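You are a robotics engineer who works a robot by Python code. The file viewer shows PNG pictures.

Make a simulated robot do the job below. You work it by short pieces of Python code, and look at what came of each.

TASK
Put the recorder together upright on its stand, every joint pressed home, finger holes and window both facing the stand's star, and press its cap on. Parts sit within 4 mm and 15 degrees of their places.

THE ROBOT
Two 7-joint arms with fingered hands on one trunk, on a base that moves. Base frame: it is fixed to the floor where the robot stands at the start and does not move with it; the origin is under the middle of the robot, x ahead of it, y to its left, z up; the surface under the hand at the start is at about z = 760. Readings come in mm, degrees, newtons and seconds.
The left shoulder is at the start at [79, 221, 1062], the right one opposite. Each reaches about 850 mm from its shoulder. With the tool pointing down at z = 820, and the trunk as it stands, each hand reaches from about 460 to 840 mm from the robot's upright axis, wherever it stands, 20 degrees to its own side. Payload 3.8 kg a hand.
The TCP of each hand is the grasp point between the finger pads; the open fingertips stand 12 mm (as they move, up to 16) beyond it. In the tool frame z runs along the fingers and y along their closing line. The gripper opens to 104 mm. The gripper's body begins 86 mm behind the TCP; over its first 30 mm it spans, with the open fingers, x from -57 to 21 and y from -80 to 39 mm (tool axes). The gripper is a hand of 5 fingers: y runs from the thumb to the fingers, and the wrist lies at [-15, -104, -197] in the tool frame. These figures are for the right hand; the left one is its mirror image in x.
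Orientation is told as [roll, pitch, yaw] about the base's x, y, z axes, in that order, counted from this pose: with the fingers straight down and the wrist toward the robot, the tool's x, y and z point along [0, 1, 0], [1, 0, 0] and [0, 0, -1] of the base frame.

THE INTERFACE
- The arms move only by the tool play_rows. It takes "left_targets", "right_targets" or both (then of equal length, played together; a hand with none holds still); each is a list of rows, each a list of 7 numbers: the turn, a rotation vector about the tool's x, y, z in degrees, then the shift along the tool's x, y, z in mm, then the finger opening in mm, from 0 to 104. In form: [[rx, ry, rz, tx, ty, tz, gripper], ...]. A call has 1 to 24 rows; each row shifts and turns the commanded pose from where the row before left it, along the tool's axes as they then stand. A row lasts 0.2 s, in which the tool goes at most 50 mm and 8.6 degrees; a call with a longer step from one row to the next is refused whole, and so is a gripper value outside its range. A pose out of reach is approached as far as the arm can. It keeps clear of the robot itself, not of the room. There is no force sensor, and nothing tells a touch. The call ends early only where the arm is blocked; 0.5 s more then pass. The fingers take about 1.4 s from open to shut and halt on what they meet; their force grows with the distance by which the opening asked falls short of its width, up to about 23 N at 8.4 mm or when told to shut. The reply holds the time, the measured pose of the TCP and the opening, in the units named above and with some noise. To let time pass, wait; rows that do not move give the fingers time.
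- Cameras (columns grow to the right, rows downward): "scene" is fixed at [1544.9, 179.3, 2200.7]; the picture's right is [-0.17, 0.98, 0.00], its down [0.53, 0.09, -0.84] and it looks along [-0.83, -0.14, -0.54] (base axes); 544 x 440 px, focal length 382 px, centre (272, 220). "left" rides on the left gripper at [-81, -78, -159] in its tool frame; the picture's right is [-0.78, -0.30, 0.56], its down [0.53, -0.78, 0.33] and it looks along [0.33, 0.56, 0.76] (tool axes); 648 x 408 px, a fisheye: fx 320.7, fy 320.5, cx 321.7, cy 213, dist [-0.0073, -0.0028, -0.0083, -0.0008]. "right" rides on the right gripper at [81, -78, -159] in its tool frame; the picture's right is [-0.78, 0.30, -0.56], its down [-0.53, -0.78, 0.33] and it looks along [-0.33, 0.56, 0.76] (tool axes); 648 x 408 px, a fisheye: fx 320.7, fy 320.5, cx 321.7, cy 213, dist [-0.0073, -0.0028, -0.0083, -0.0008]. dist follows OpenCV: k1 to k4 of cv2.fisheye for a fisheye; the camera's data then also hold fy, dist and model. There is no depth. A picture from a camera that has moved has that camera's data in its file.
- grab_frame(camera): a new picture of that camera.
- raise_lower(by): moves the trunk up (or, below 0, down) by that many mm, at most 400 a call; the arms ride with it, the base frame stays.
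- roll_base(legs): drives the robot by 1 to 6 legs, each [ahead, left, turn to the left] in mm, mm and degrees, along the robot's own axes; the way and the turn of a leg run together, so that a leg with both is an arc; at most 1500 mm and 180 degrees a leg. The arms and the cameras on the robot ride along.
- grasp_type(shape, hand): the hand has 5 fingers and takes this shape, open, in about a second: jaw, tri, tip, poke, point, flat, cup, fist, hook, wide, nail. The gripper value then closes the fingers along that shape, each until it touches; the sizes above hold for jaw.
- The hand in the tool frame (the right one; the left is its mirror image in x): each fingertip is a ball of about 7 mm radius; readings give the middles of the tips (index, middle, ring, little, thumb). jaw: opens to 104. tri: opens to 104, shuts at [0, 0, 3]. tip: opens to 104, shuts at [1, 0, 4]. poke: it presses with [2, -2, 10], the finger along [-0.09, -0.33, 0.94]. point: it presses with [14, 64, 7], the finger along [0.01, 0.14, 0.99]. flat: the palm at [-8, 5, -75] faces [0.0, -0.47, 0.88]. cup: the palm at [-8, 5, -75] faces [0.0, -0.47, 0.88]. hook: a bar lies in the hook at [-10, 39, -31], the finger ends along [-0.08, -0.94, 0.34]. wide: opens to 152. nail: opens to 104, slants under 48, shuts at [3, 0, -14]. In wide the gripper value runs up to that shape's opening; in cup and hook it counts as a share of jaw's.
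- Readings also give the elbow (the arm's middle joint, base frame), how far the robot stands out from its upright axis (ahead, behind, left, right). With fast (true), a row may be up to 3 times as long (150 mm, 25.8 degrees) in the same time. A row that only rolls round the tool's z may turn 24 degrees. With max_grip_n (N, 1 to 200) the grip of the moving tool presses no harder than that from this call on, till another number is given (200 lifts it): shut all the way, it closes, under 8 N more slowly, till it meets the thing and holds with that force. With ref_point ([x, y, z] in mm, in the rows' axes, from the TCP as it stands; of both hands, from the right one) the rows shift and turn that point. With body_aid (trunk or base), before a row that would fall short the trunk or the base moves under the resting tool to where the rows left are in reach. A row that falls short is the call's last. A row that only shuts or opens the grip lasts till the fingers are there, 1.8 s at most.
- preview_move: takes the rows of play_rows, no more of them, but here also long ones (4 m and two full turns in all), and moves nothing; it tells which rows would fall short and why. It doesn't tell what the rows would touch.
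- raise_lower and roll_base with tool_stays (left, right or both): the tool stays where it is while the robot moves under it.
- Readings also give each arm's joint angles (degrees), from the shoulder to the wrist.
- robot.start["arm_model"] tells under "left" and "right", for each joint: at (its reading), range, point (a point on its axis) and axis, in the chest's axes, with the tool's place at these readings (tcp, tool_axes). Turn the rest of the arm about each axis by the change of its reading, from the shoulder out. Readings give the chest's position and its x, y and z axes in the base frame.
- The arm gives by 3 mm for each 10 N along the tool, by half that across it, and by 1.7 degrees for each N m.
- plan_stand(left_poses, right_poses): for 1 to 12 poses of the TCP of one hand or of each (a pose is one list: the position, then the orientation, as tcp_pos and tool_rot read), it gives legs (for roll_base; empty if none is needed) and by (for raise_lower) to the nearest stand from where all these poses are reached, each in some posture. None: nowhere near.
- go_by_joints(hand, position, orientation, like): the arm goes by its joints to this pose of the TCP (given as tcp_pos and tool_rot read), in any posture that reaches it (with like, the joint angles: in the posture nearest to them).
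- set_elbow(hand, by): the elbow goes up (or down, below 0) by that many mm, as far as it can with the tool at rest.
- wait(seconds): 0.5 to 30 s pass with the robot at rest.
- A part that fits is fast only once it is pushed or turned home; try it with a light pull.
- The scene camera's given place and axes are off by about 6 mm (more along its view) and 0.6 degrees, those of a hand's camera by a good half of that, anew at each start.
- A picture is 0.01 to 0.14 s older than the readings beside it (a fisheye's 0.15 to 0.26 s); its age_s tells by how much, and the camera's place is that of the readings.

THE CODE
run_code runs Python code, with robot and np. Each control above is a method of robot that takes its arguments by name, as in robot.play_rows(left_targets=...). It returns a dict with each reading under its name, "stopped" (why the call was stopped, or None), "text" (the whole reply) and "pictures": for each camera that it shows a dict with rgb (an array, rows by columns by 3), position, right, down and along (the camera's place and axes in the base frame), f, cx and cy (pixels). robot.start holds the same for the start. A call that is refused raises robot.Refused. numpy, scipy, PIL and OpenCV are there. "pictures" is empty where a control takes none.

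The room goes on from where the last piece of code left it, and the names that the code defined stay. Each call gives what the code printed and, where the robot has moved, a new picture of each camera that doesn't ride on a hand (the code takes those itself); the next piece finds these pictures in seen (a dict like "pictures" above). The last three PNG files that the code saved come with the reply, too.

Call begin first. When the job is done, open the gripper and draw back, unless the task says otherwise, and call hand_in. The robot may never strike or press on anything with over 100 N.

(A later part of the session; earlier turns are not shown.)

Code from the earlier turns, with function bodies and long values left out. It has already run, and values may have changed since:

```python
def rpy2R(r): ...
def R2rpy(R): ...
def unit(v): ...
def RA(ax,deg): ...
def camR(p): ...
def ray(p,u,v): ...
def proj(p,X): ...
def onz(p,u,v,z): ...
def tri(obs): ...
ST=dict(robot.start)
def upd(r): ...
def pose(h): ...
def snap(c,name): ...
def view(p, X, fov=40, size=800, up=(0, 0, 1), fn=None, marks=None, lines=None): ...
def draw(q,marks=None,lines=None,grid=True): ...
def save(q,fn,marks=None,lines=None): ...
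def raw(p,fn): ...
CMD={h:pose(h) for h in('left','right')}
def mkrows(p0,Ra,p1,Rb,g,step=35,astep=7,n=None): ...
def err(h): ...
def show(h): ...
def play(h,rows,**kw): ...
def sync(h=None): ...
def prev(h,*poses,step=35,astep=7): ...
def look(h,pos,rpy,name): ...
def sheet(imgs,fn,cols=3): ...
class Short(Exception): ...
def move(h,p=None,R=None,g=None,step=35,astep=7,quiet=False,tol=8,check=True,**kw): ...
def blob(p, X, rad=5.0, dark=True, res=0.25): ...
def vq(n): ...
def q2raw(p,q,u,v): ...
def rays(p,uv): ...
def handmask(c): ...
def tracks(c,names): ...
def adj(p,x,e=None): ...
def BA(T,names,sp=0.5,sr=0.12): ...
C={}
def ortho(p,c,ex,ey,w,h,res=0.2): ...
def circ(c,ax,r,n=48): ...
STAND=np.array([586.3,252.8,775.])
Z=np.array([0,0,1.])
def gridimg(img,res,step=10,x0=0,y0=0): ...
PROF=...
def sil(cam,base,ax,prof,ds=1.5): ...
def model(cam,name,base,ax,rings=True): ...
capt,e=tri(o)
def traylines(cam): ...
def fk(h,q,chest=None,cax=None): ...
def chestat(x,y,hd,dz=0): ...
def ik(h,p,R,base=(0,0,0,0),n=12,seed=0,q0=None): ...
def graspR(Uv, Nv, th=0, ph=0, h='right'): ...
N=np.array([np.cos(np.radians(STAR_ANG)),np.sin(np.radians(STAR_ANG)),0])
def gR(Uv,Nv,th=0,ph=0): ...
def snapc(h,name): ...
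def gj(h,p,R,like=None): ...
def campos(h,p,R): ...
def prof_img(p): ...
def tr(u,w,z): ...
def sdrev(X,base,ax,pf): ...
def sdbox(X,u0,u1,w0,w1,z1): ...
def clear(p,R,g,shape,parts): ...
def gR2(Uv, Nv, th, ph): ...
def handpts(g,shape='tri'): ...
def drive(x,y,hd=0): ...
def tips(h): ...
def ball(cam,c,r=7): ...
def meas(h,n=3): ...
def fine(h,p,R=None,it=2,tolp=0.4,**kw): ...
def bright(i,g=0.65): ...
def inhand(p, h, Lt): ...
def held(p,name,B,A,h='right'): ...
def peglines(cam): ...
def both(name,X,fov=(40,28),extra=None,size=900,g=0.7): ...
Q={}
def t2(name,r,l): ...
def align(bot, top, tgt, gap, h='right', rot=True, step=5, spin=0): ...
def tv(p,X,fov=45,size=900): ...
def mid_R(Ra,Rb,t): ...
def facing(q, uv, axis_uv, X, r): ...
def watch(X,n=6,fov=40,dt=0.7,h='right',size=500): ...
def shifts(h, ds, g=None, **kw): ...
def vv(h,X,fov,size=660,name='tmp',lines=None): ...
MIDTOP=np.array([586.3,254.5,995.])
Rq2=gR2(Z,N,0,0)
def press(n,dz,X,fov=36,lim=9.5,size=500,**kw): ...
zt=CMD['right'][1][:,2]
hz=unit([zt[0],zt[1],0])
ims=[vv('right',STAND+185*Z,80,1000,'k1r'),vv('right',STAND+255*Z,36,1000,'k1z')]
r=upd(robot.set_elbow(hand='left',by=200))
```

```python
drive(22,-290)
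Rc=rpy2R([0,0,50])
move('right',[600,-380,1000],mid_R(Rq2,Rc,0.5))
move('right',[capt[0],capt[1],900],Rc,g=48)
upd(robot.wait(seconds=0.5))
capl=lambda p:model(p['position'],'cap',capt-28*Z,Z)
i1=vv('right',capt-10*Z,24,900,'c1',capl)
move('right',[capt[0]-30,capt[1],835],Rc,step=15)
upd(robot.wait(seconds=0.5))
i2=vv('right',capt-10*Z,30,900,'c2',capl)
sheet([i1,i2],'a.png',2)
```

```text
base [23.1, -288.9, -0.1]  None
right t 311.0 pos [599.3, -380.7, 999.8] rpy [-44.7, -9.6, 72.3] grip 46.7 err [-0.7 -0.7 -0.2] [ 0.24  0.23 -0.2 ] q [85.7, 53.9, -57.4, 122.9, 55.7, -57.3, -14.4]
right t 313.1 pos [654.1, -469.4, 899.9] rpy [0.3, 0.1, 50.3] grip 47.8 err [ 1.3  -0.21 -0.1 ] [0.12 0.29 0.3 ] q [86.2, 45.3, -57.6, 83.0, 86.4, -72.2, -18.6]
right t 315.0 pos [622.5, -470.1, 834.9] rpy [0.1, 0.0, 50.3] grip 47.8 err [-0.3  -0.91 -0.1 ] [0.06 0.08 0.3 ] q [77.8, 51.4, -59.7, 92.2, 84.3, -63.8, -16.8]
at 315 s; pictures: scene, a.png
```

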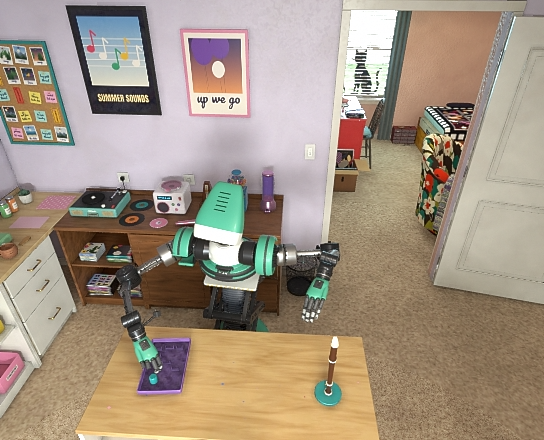

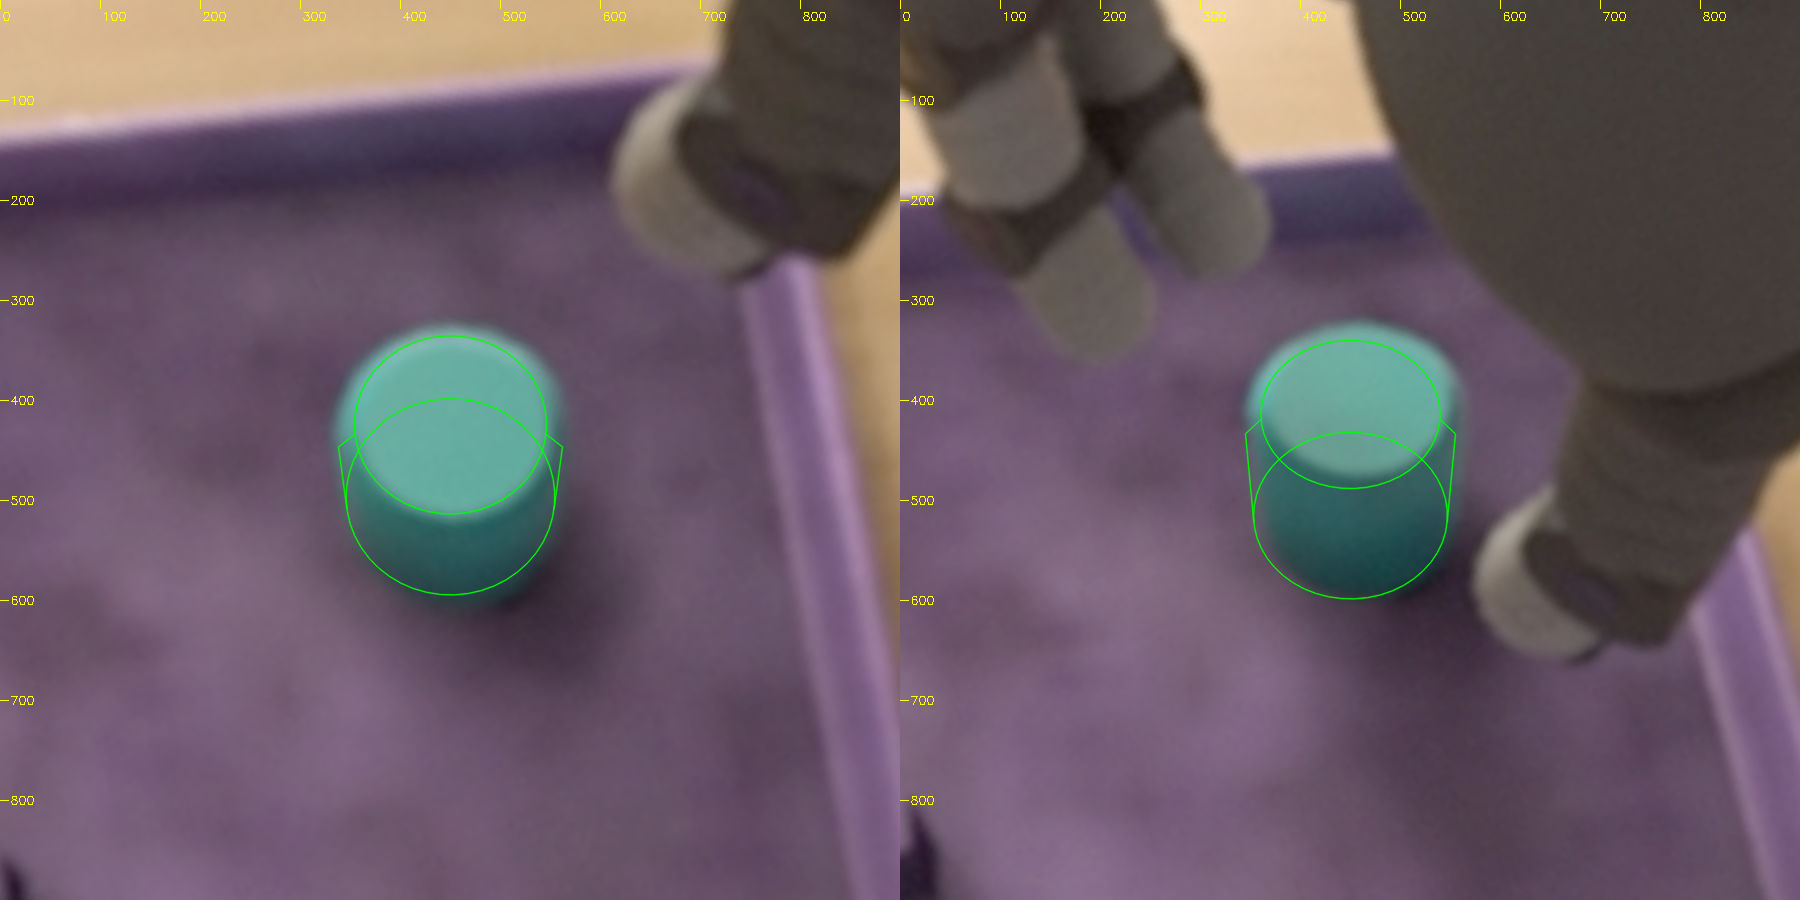

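```python
print(tri([(Q['c1'],450,424),(Q['c2'],456,398)]))
ims=[]
for n in['r0','r3','r6','r7','r9','r11','lb','h6l']:
    q=view(C[n],[652.8,-469.2,780],np.degrees(2*np.arctan(35/np.linalg.norm(C[n]['position']-capt))),450,up=Z);q['rgb']=bright(q['rgb']);
    c=np.array([653,-469.3,763.]);ims.append(draw(q,lines=[circ(c,Z,15),circ(c+32*Z,Z,13.5)]))
sheet(ims,'a.png',4)
```

```text
(array([ 649.16, -469.88,  799.99]), [array([3.1, 0.1]), array([-2.9, -0.1])])
at 315 s; pictures: a.png
```

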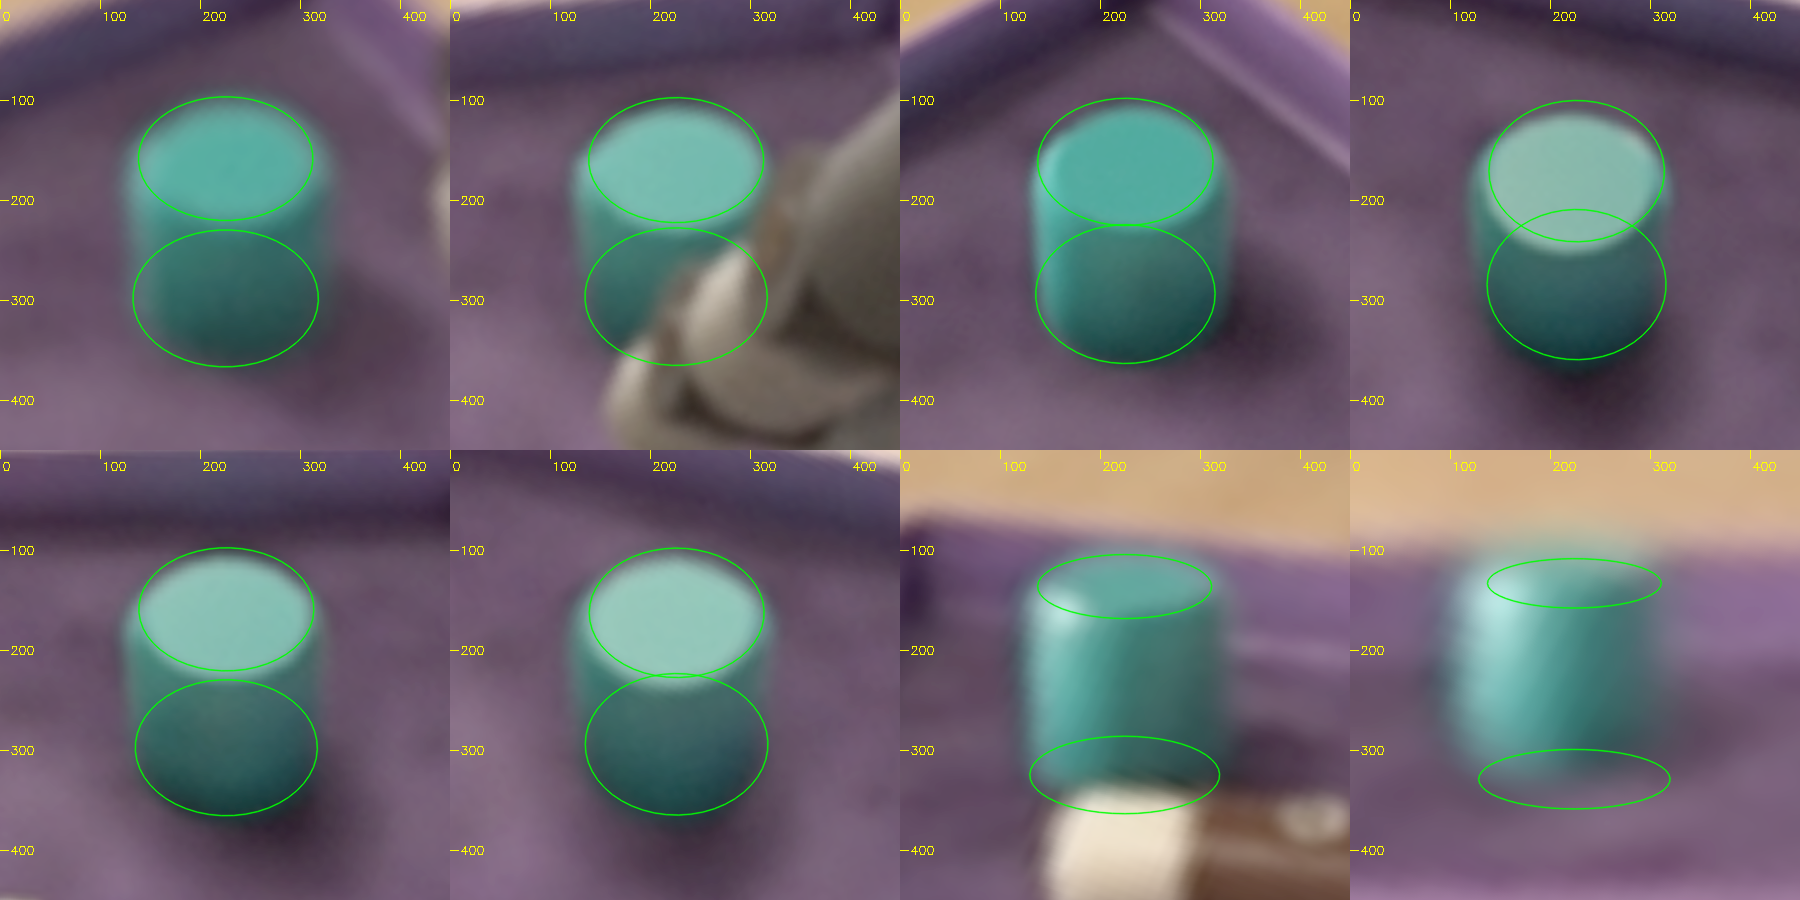

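```python
PROF['cap']=[(0,15),(27.5,15),(30,12.8)]
CAPB=np.array([653,-469.5,764.]);capl=lambda p:model(p['position'],'cap',CAPB,Z)+[ball(p['position'],tips('right')[i]) for i in(0,1,4)]
pc=CAPB+[0,0,22.5]
move('right',pc+[0,0,40],Rc,step=10)
move('right',pc,Rc,step=5)
upd(robot.wait(seconds=0.5))
i1=vv('right',CAPB+15*Z,36,900,'c3',capl)
CB=pose('right')[1].T@(CAPB-pose('right')[0]);CA=pose('right')[1].T@Z
move('right',g=0,max_grip_n=6)
upd(robot.wait(seconds=0.7))
move('right',g=0,max_grip_n=12)
upd(robot.wait(seconds=0.7));print(ST['right_fingertips'])
i2=vv('right',CAPB+15*Z,36,900,'c4',capl)
sheet([i1,i2],'a.png',2)
```

```text
right t 316.6 pos [654.4, -469.8, 826.2] rpy [0.2, 0.1, 50.3] grip 47.8 err [ 1.4 -0.3 -0.3] [0.05 0.22 0.3 ] q [79.1, 45.9, -59.9, 82.9, 84.4, -64.2, -21.4]
right t 318.6 pos [653.3, -471.0, 786.3] rpy [0.1, 0.1, 50.3] grip 47.8 err [ 0.3 -1.5 -0.2] [-0.01  0.14  0.3 ] q [75.2, 45.3, -60.5, 81.7, 83.0, -60.3, -23.2]
right t 320.8 pos [653.4, -470.9, 786.6] rpy [0.1, 0.1, 50.3] grip 26.1 err [ 0.4 -1.4  0.1] [-0.01  0.14  0.3 ] q [75.2, 45.3, -60.5, 81.7, 83.0, -60.3, -23.2]
right t 322.2 pos [653.3, -470.8, 786.8] rpy [0.1, 0.1, 50.3] grip 22.8 err [ 0.3 -1.3  0.3] [-0.01  0.14  0.3 ] q [75.2, 45.3, -60.5, 81.7, 83.0, -60.3, -23.2]
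[[9.2, 19.1, 3.8], [-9.4, 17.1, 3.3], [-24.7, -3.8, -65.1], [-36.9, -5.9, -70.9], [0.3, -21.3, 2.2]]
at 323 s; pictures: scene, a.png
```

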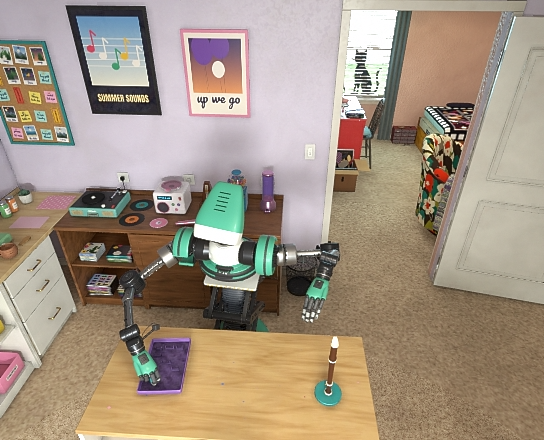

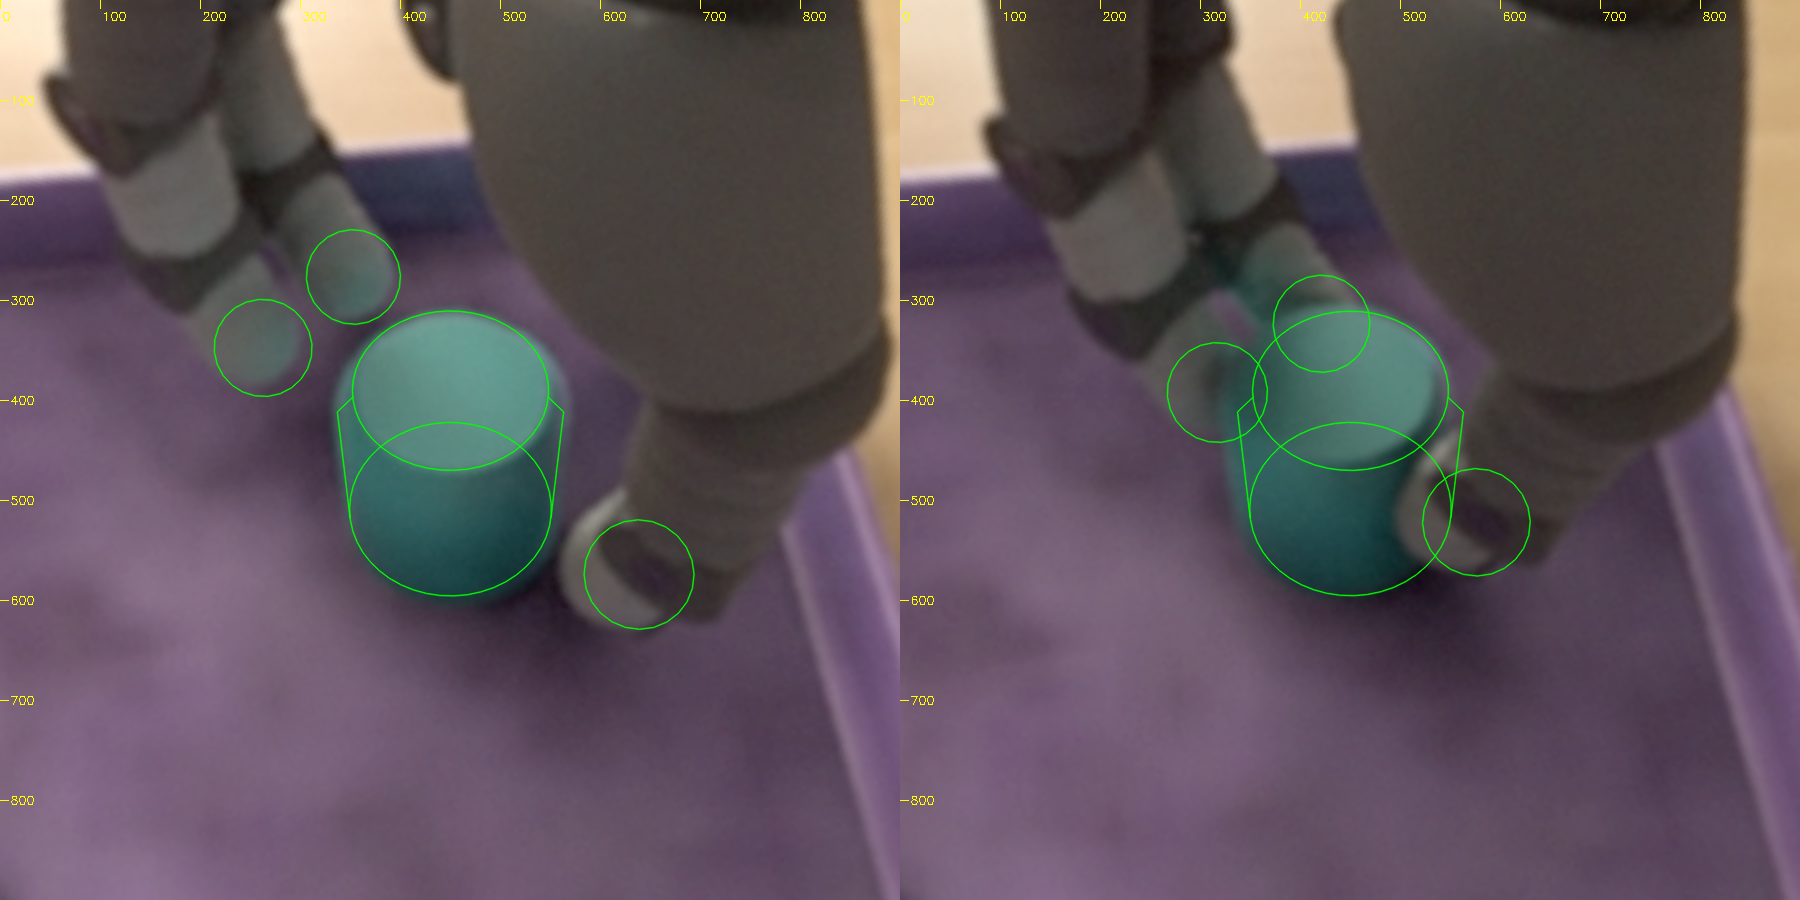

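```python
move('right',pc+[0,0,25],Rc,step=4)
move('right',[620,-380,950],Rc,step=20)
upd(robot.wait(seconds=0.5));print(ST['right_fingertips'])
sheet([vv('right',pose('right')[0],36,700,'c5',lambda p:held(p,'cap',CB,CA))],'a.png',1)
for dz in(0,120,200):
  for z in(1095,1170):
    c,A=chestat(-25,138,0,dz)
    print(dz,z,[(round(m),np.round(q)) for m,q,e in ik('right',np.array([586,253,z]),Rc,(-25,138,0,dz),1,q0=ST['right_joint angles'])])
```

```text
right t 324.5 pos [651.6, -469.2, 812.9] rpy [0.1, 0.1, 50.3] grip 22.0 err [-1.4  0.3  1.4] [-0.01  0.14  0.3 ] q [77.2, 45.6, -59.4, 82.7, 83.4, -63.1, -21.9]
right t 326.9 pos [619.7, -380.1, 951.4] rpy [0.1, 0.0, 50.3] grip 22.0 err [-0.3 -0.1  1.4] [0.06 0.08 0.3 ] q [92.1, 39.2, -59.8, 91.5, 82.3, -75.6, -2.4]
[[9.2, 19.1, 3.8], [-9.4, 17.1, 3.3], [-24.7, -3.8, -65.1], [-36.9, -5.9, -70.9], [0.3, -21.3, 2.2]]
0 1095 [(25, array([122.,   2., -74.,  53.,  92., -77.,   5.]))]
0 1170 [(14, array([131.,  -9., -70.,  30.,  95., -84.,  -5.]))]
120 1095 [(32, array([108.,   9., -76.,  69.,  82., -68.,  11.]))]
120 1170 [(28, array([117.,   5., -75.,  61.,  88., -74.,   8.]))]
200 1095 [(33, array([ 99.,  10., -77.,  73.,  74., -63.,  13.]))]
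200 1170 [(32, array([108.,   9., -76.,  69.,  81., -68.,  11.]))]
at 327 s; pictures: scene, a.png
```

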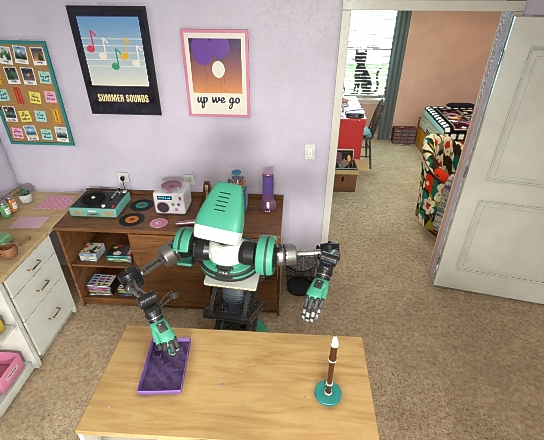

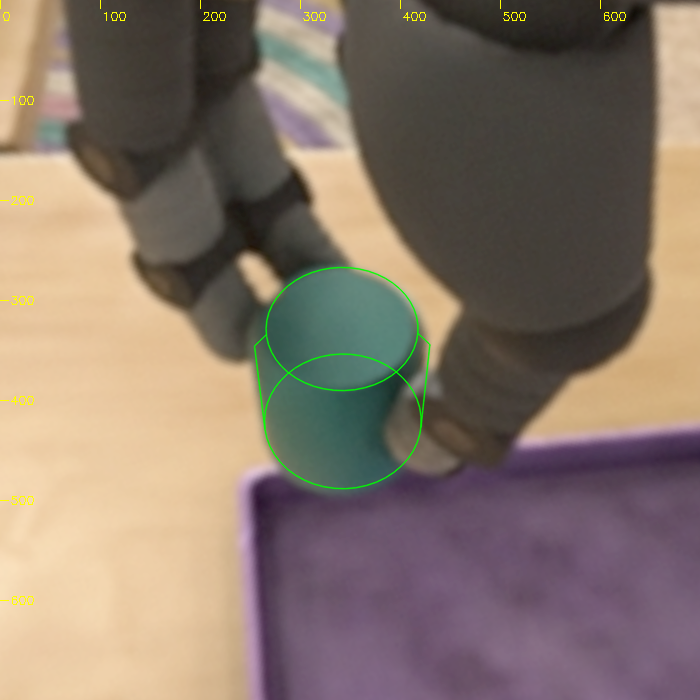

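```python
r=upd(robot.raise_lower(by=150));print(r['text'].split('time_s')[0],r['stopped']);upd(robot.wait(seconds=0.5));sync();show('right');show('left');print(tips('left'))
move('right',[600,-290,1175],Rc,step=20)
assert tips('left')[:,0].max()<530
drive(-22,140)
show('right');show('left');print(ST['right_fingertips'])
prev('left',([520,560,1150],rpy2R([0,-35,-35])),([660,470,1080],rpy2R([0,-50,-60])))
```

```text
None
right t 330.3 pos [619.8, -380.9, 1099.1] rpy [0.1, 0.0, 50.1] grip 22.0 err [0. 0. 0.] [0. 0. 0.] q [72.8, 25.1, -42.6, 76.8, 68.1, -83.7, -13.1]
left t 330.3 pos [410.2, 150.1, 1264.7] rpy [1.7, -21.2, -16.8] grip 103.6 err [0. 0. 0.] [0. 0. 0.] q [-66.0, 72.4, 107.9, 113.7, -73.6, 68.4, 172.5]
[[ 460.95  128.28 1283.  ]
 [ 467.4   143.61 1282.38]
 [ 472.04  161.29 1287.43]
 [ 465.83  178.12 1304.51]
 [ 358.64  165.72 1242.09]]
right t 332.3 pos [599.0, -290.7, 1179.3] rpy [0.1, 0.0, 50.1] grip 22.6 err [-1.  -0.7  4.3] [0.06 0.08 0.1 ] q [83.2, 13.5, -44.7, 73.0, 65.5, -89.0, -3.1]
base [-25.2, 134.8, -0.3]  None
right t 335.9 pos [555.4, 135.1, 1177.5] rpy [0.0, 0.0, 50.1] grip 22.6 err [0. 0. 0.] [0. 0. 0.] q [83.1, 13.5, -44.7, 73.0, 65.5, -89.0, -3.1]
left t 335.9 pos [365.9, 575.8, 1266.0] rpy [1.7, -21.2, -16.8] grip 103.6 err [0. 0. 0.] [0. 0. 0.] q [-66.0, 72.4, 107.9, 113.7, -73.6, 68.4, 172.5]
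[[9.2, 19.1, 3.8], [-9.4, 17.1, 3.3], [-24.7, -3.8, -65.1], [-36.9, -5.9, -70.9], [1.2, -20.1, 2.7]]
left hand would fall short: row 4 (row 4: joint 1 at its end (1 is at the shoulder); short by 51.0 mm and 8.0 degrees; the last pose is in reach with the trunk moved by -100.0 mm; with body_aid the robot looks for a place from which the rows are in reach)
left fingertips at the last pose, as now bent (base frame): [[674.0, 432.0, 1122.0], [690.0, 440.0, 1122.0], [703.0, 450.0, 1126.0], [708.0, 472.0, 1136.0], [641.0, 501.0, 1033.0]]
at 336 s; pictures: scene
```

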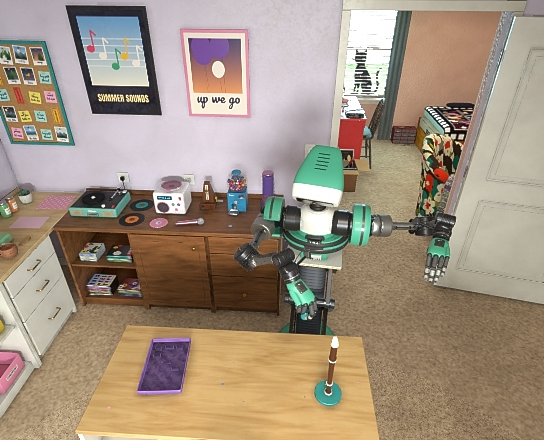

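```python
gj('left',[460,640,1200],rpy2R([0,-30,-35]),[45,105,-30,105,-28,30,127])
move('left',[640,440,1075],rpy2R([0,-50,-55]),step=25)
print(ST['left_elbow'])
BEAK=np.array([586.6,253.,1101.5])
move('right',BEAK+30*Z-Rc@CB,Rc,step=12)
upd(robot.wait(seconds=1))
HEADB=np.array([586.6,253,979.])
both('c6',BEAK+10*Z,(34,26),lambda p:held(p,'cap',CB,CA)+model(p['position'],'head',HEADB,Z),size=1000)
print(C['c6r']['position'],C['c6l']['position'])
```

```text
left t 340.0 pos [460.6, 639.5, 1200.1] rpy [0.1, -29.9, -35.1] grip 103.6 err [ 0.6 -0.5  0.1] [ 0.13  0.03 -0.05] q [31.1, 101.0, -23.2, 78.5, -23.9, 57.6, 114.4]
left t 343.1 pos [639.0, 440.0, 1075.8] rpy [0.0, -50.0, -54.9] grip 103.6 err [-1.   0.   0.8] [-0.   0.   0.1] q [58.9, 39.6, -25.6, 43.7, -51.9, 68.6, 96.4]
[213.6, 531.2, 1116.8]
right t 345.7 pos [586.2, 250.5, 1155.0] rpy [0.0, 0.0, 50.1] grip 21.5 err [-0.74 -1.09  1.  ] [0.  0.  0.1] q [91.7, -6.2, -52.9, 44.6, 64.2, -76.8, -6.0]
[ 479.33  242.93 1307.82] [ 475.75  533.73 1115.82]
at 347 s; pictures: scene, a.png
```

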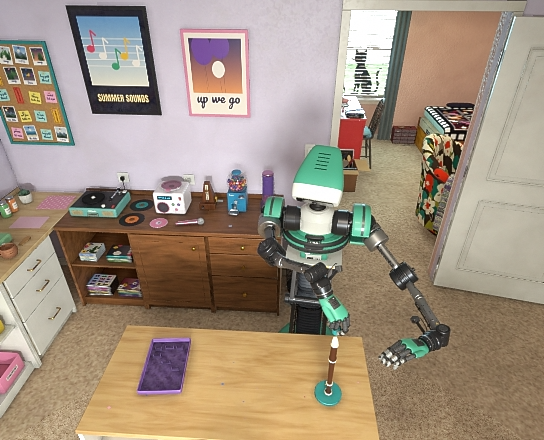

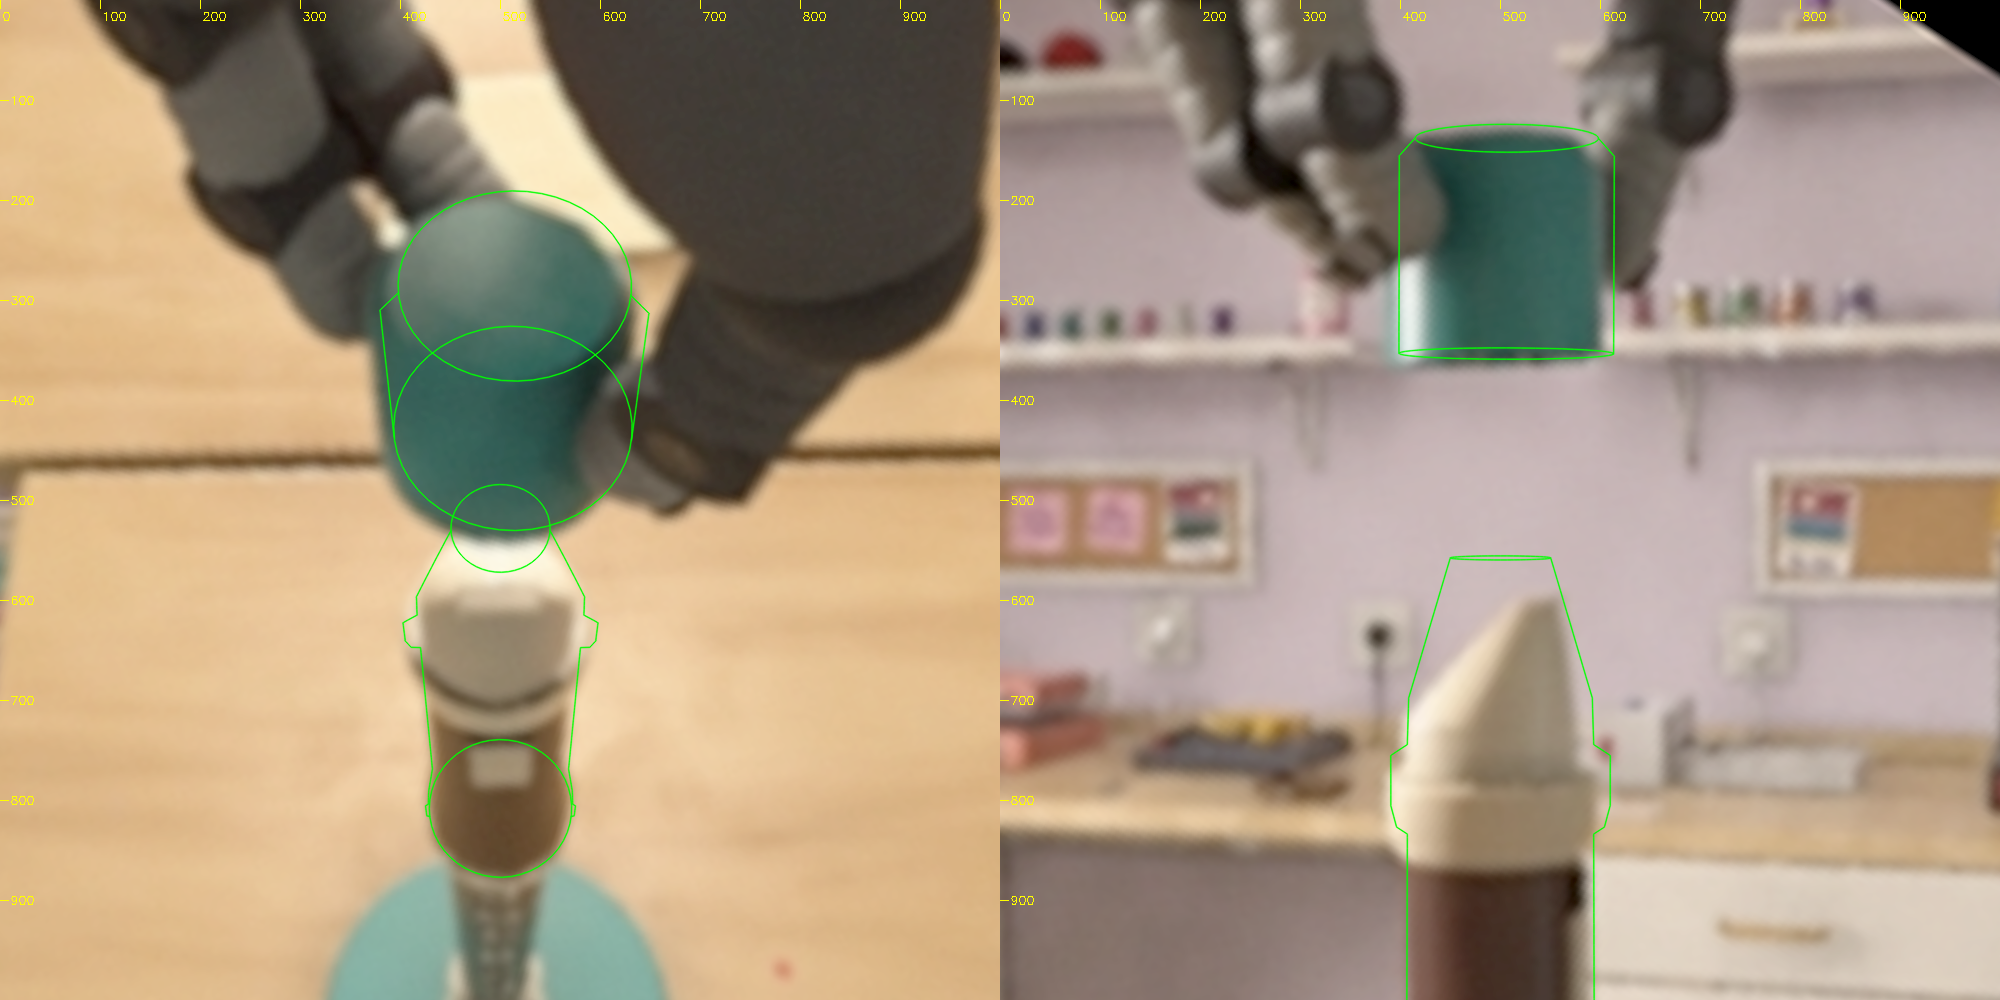

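```python
bot,e1=t2('c6',(500,438),(1495,358));tg,e3=t2('c6',(498,645),(1491,780));print(bot,tg,e1,e3)
d=tg-bot;gap=-d[2];d[2]=0;print(d,gap)
move('right',CMD['right'][0]+d-36*Z,step=5)
upd(robot.wait(seconds=0.8))
both('c7',BEAK-15*Z,(30,22),size=1000)
```

```text
[ 586.21  253.26 1130.7 ] [ 585.17  253.7  1071.55] [array([-2.4, -8.5]), array([6.9, 4. ])] [array([ -3.3, -15.8]), array([16.7,  7.3])]
[-1.04  0.44  0.  ] 59.15209896592182
right t 348.7 pos [584.8, 252.1, 1118.4] rpy [0.0, 0.0, 50.1] grip 23.3 err [-1.1   0.06  0.4 ] [0.  0.  0.1] q [92.1, -1.4, -66.9, 48.8, 75.0, -69.1, -2.8]
at 349 s; pictures: scene, a.png
```

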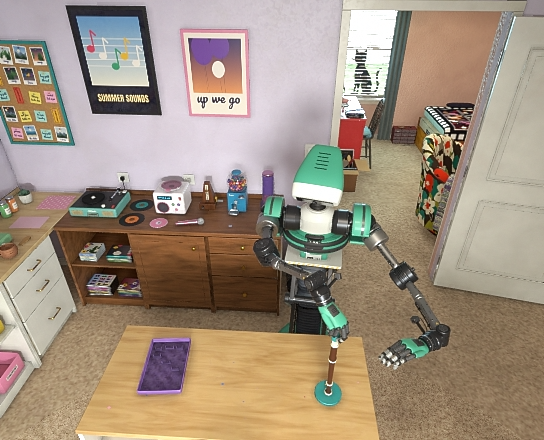

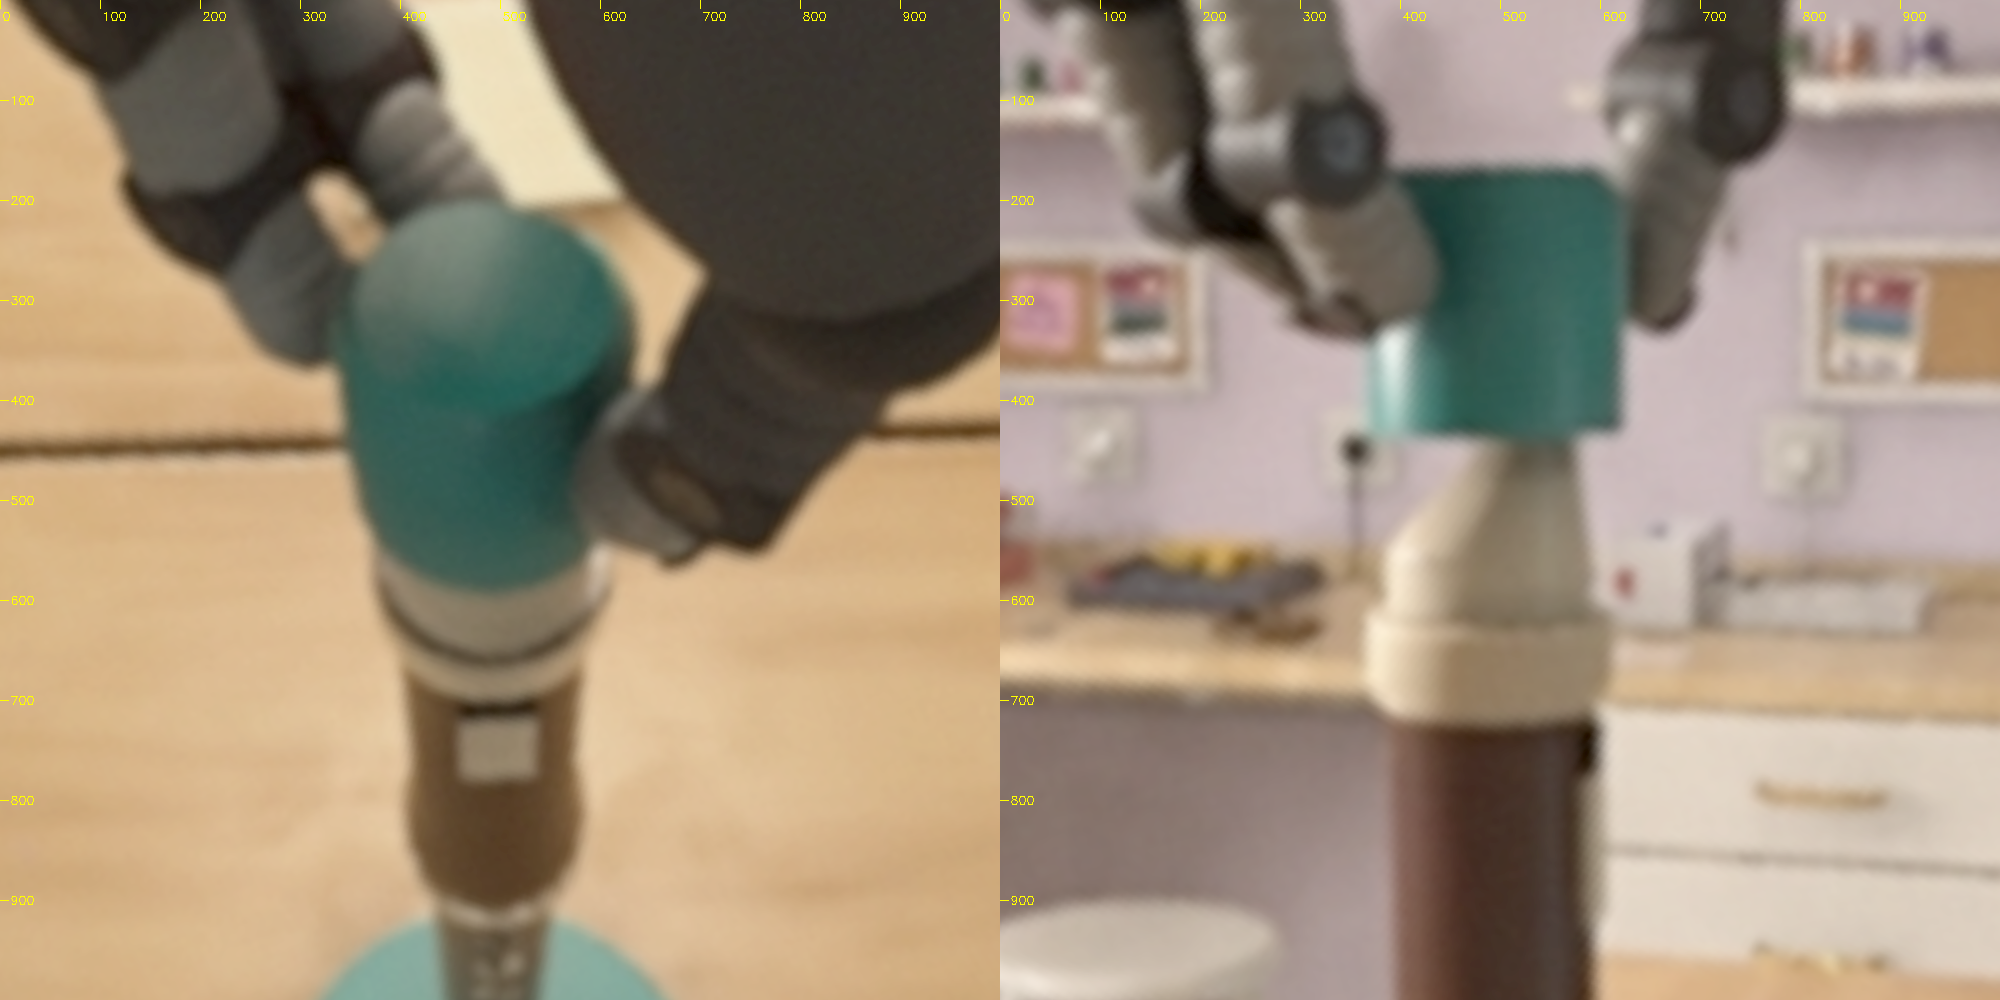

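```python
shifts('right',[[0.85,-0.5,-1]]+[[0,0,-2.5]]*6)
upd(robot.wait(seconds=0.6));show('right')
both('c8',BEAK-25*Z,(30,22),size=1000)
```

```text
right t 351.1 pos [586.3, 251.6, 1102.9] rpy [0.0, 0.0, 50.1] grip 23.4 err [-0.45  0.06  0.9 ] [0.  0.  0.1] q [90.5, -1.0, -67.3, 49.5, 74.2, -67.9, -2.7]
right t 351.7 pos [586.4, 251.4, 1103.0] rpy [0.0, 0.0, 50.1] grip 23.4 err [-0.35 -0.14  1.  ] [0.  0.  0.1] q [90.5, -1.0, -67.3, 49.5, 74.2, -68.0, -2.7]
at 352 s; pictures: scene, a.png
```

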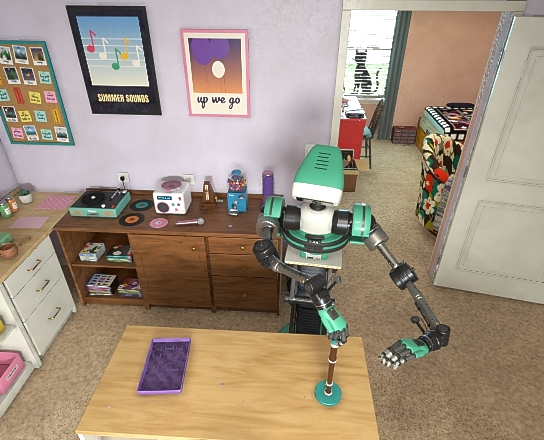

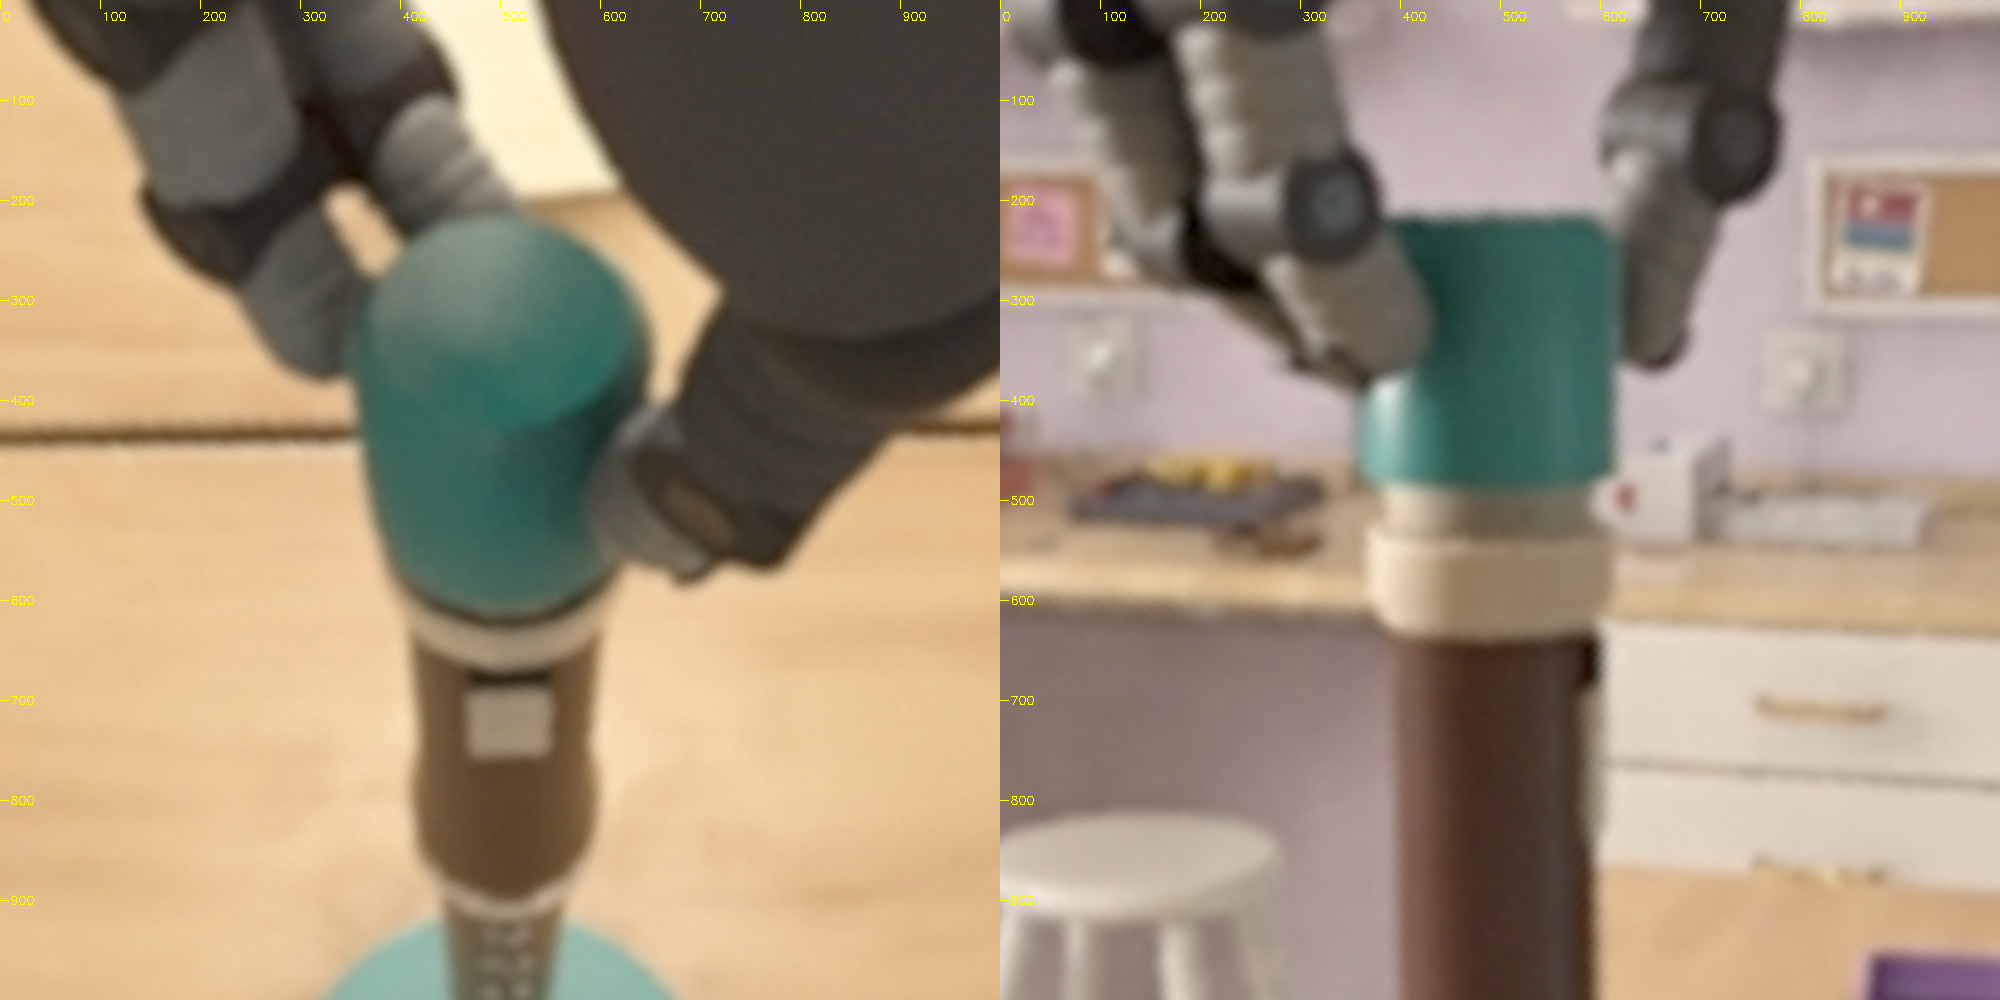

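```python
ims=[]
def pressL(n,dz,X,fov=18,lim=12,size=500,**kw):
    for i in range(n):
        shifts('right',[[0,0,-dz/2]]*2,**kw);upd(robot.wait(seconds=0.5));e=err('right');print('   ',e,ST['right_grip_width'])
        ims.append(vv('left',X,fov,size))
        if e[0][2]>lim: break
pressL(4,2.5,BEAK-22*Z,max_grip_n=18)
sheet(ims,'a.png',4)
```

```text
right t 352.7 pos [585.9, 252.7, 1099.8] rpy [0.0, 0.0, 50.1] grip 23.0 err [-0.85  1.16  0.3 ] [0.  0.  0.1] q [90.3, -1.0, -67.4, 49.6, 74.0, -67.7, -2.8]
    (array([-0.75,  0.86,  0.1 ]), array([0. , 0. , 0.1])) 23.0
right t 353.9 pos [586.7, 252.0, 1097.3] rpy [0.0, 0.0, 50.1] grip 23.0 err [-0.05  0.46  0.3 ] [0.  0.  0.1] q [90.0, -0.8, -67.4, 49.9, 73.9, -67.6, -2.6]
    (array([-0.05,  0.26,  0.3 ]), array([0. , 0. , 0.1])) 23.0
right t 355.1 pos [587.6, 252.5, 1095.4] rpy [0.0, 0.0, 50.1] grip 23.1 err [0.85 0.96 0.9 ] [0.  0.  0.1] q [89.8, -1.0, -67.5, 49.6, 73.8, -67.4, -2.8]
    (array([0.75, 1.06, 0.9 ]), array([0. , 0. , 0.1])) 23.1
right t 356.5 pos [586.6, 251.1, 1094.2] rpy [0.0, -0.2, 50.1] grip 22.6 err [-0.15 -0.44  2.2 ] [ 0.15 -0.13  0.1 ] q [89.6, -0.7, -67.4, 50.1, 73.7, -67.3, -2.7]
    (array([-0.25, -0.14,  2.3 ]), array([ 0.15, -0.13,  0.1 ])) 22.1
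at 357 s; pictures: scene, a.png
```

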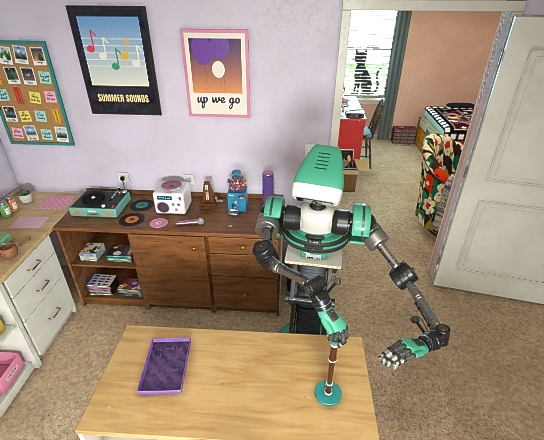

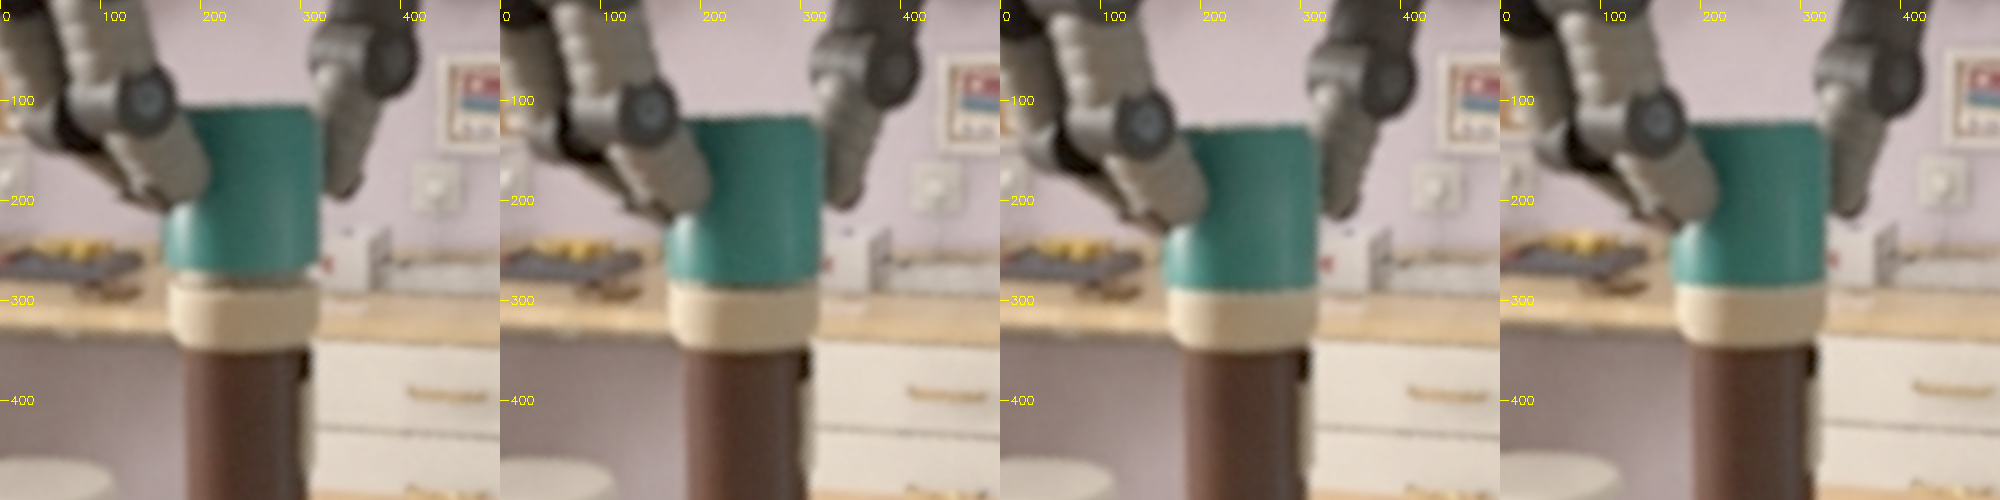

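```python
ims=[]
pressL(4,2.2,BEAK-22*Z,max_grip_n=200,lim=9)
sheet(ims,'a.png',4)
```

```text
right t 357.5 pos [586.6, 252.7, 1094.5] rpy [0.0, -0.2, 50.1] grip 21.4 err [-0.15  1.16  4.7 ] [ 0.15 -0.13  0.1 ] q [89.6, -0.8, -67.4, 50.1, 73.6, -67.2, -2.6]
    (array([-0.25,  1.16,  4.7 ]), array([ 0.23, -0.19,  0.1 ])) 20.8
right t 358.6 pos [586.5, 252.8, 1094.0] rpy [0.1, -0.3, 50.2] grip 20.8 err [-0.25  1.26  6.4 ] [ 0.29 -0.12  0.2 ] q [89.4, -0.8, -67.4, 50.1, 73.6, -67.0, -2.7]
    (array([-0.25,  1.26,  6.4 ]), array([ 0.29, -0.12,  0.2 ])) 20.8
right t 359.8 pos [586.9, 251.2, 1094.0] rpy [0.0, -0.5, 50.1] grip 21.0 err [ 0.15 -0.34  8.6 ] [ 0.38 -0.32  0.1 ] q [89.3, -0.6, -67.4, 50.3, 73.5, -66.9, -2.7]
    (array([ 0.15, -0.14,  8.6 ]), array([ 0.45, -0.24,  0.1 ])) 21.0
right t 360.9 pos [586.6, 251.1, 1093.6] rpy [0.0, -0.6, 50.1] grip 20.9 err [-0.15 -0.44 10.4 ] [ 0.46 -0.39  0.1 ] q [89.2, -0.5, -67.4, 50.5, 73.4, -66.7, -2.6]
    (array([-0.15, -0.34, 10.5 ]), array([ 0.46, -0.39,  0.1 ])) 20.9
at 361 s; pictures: scene, a.png
```

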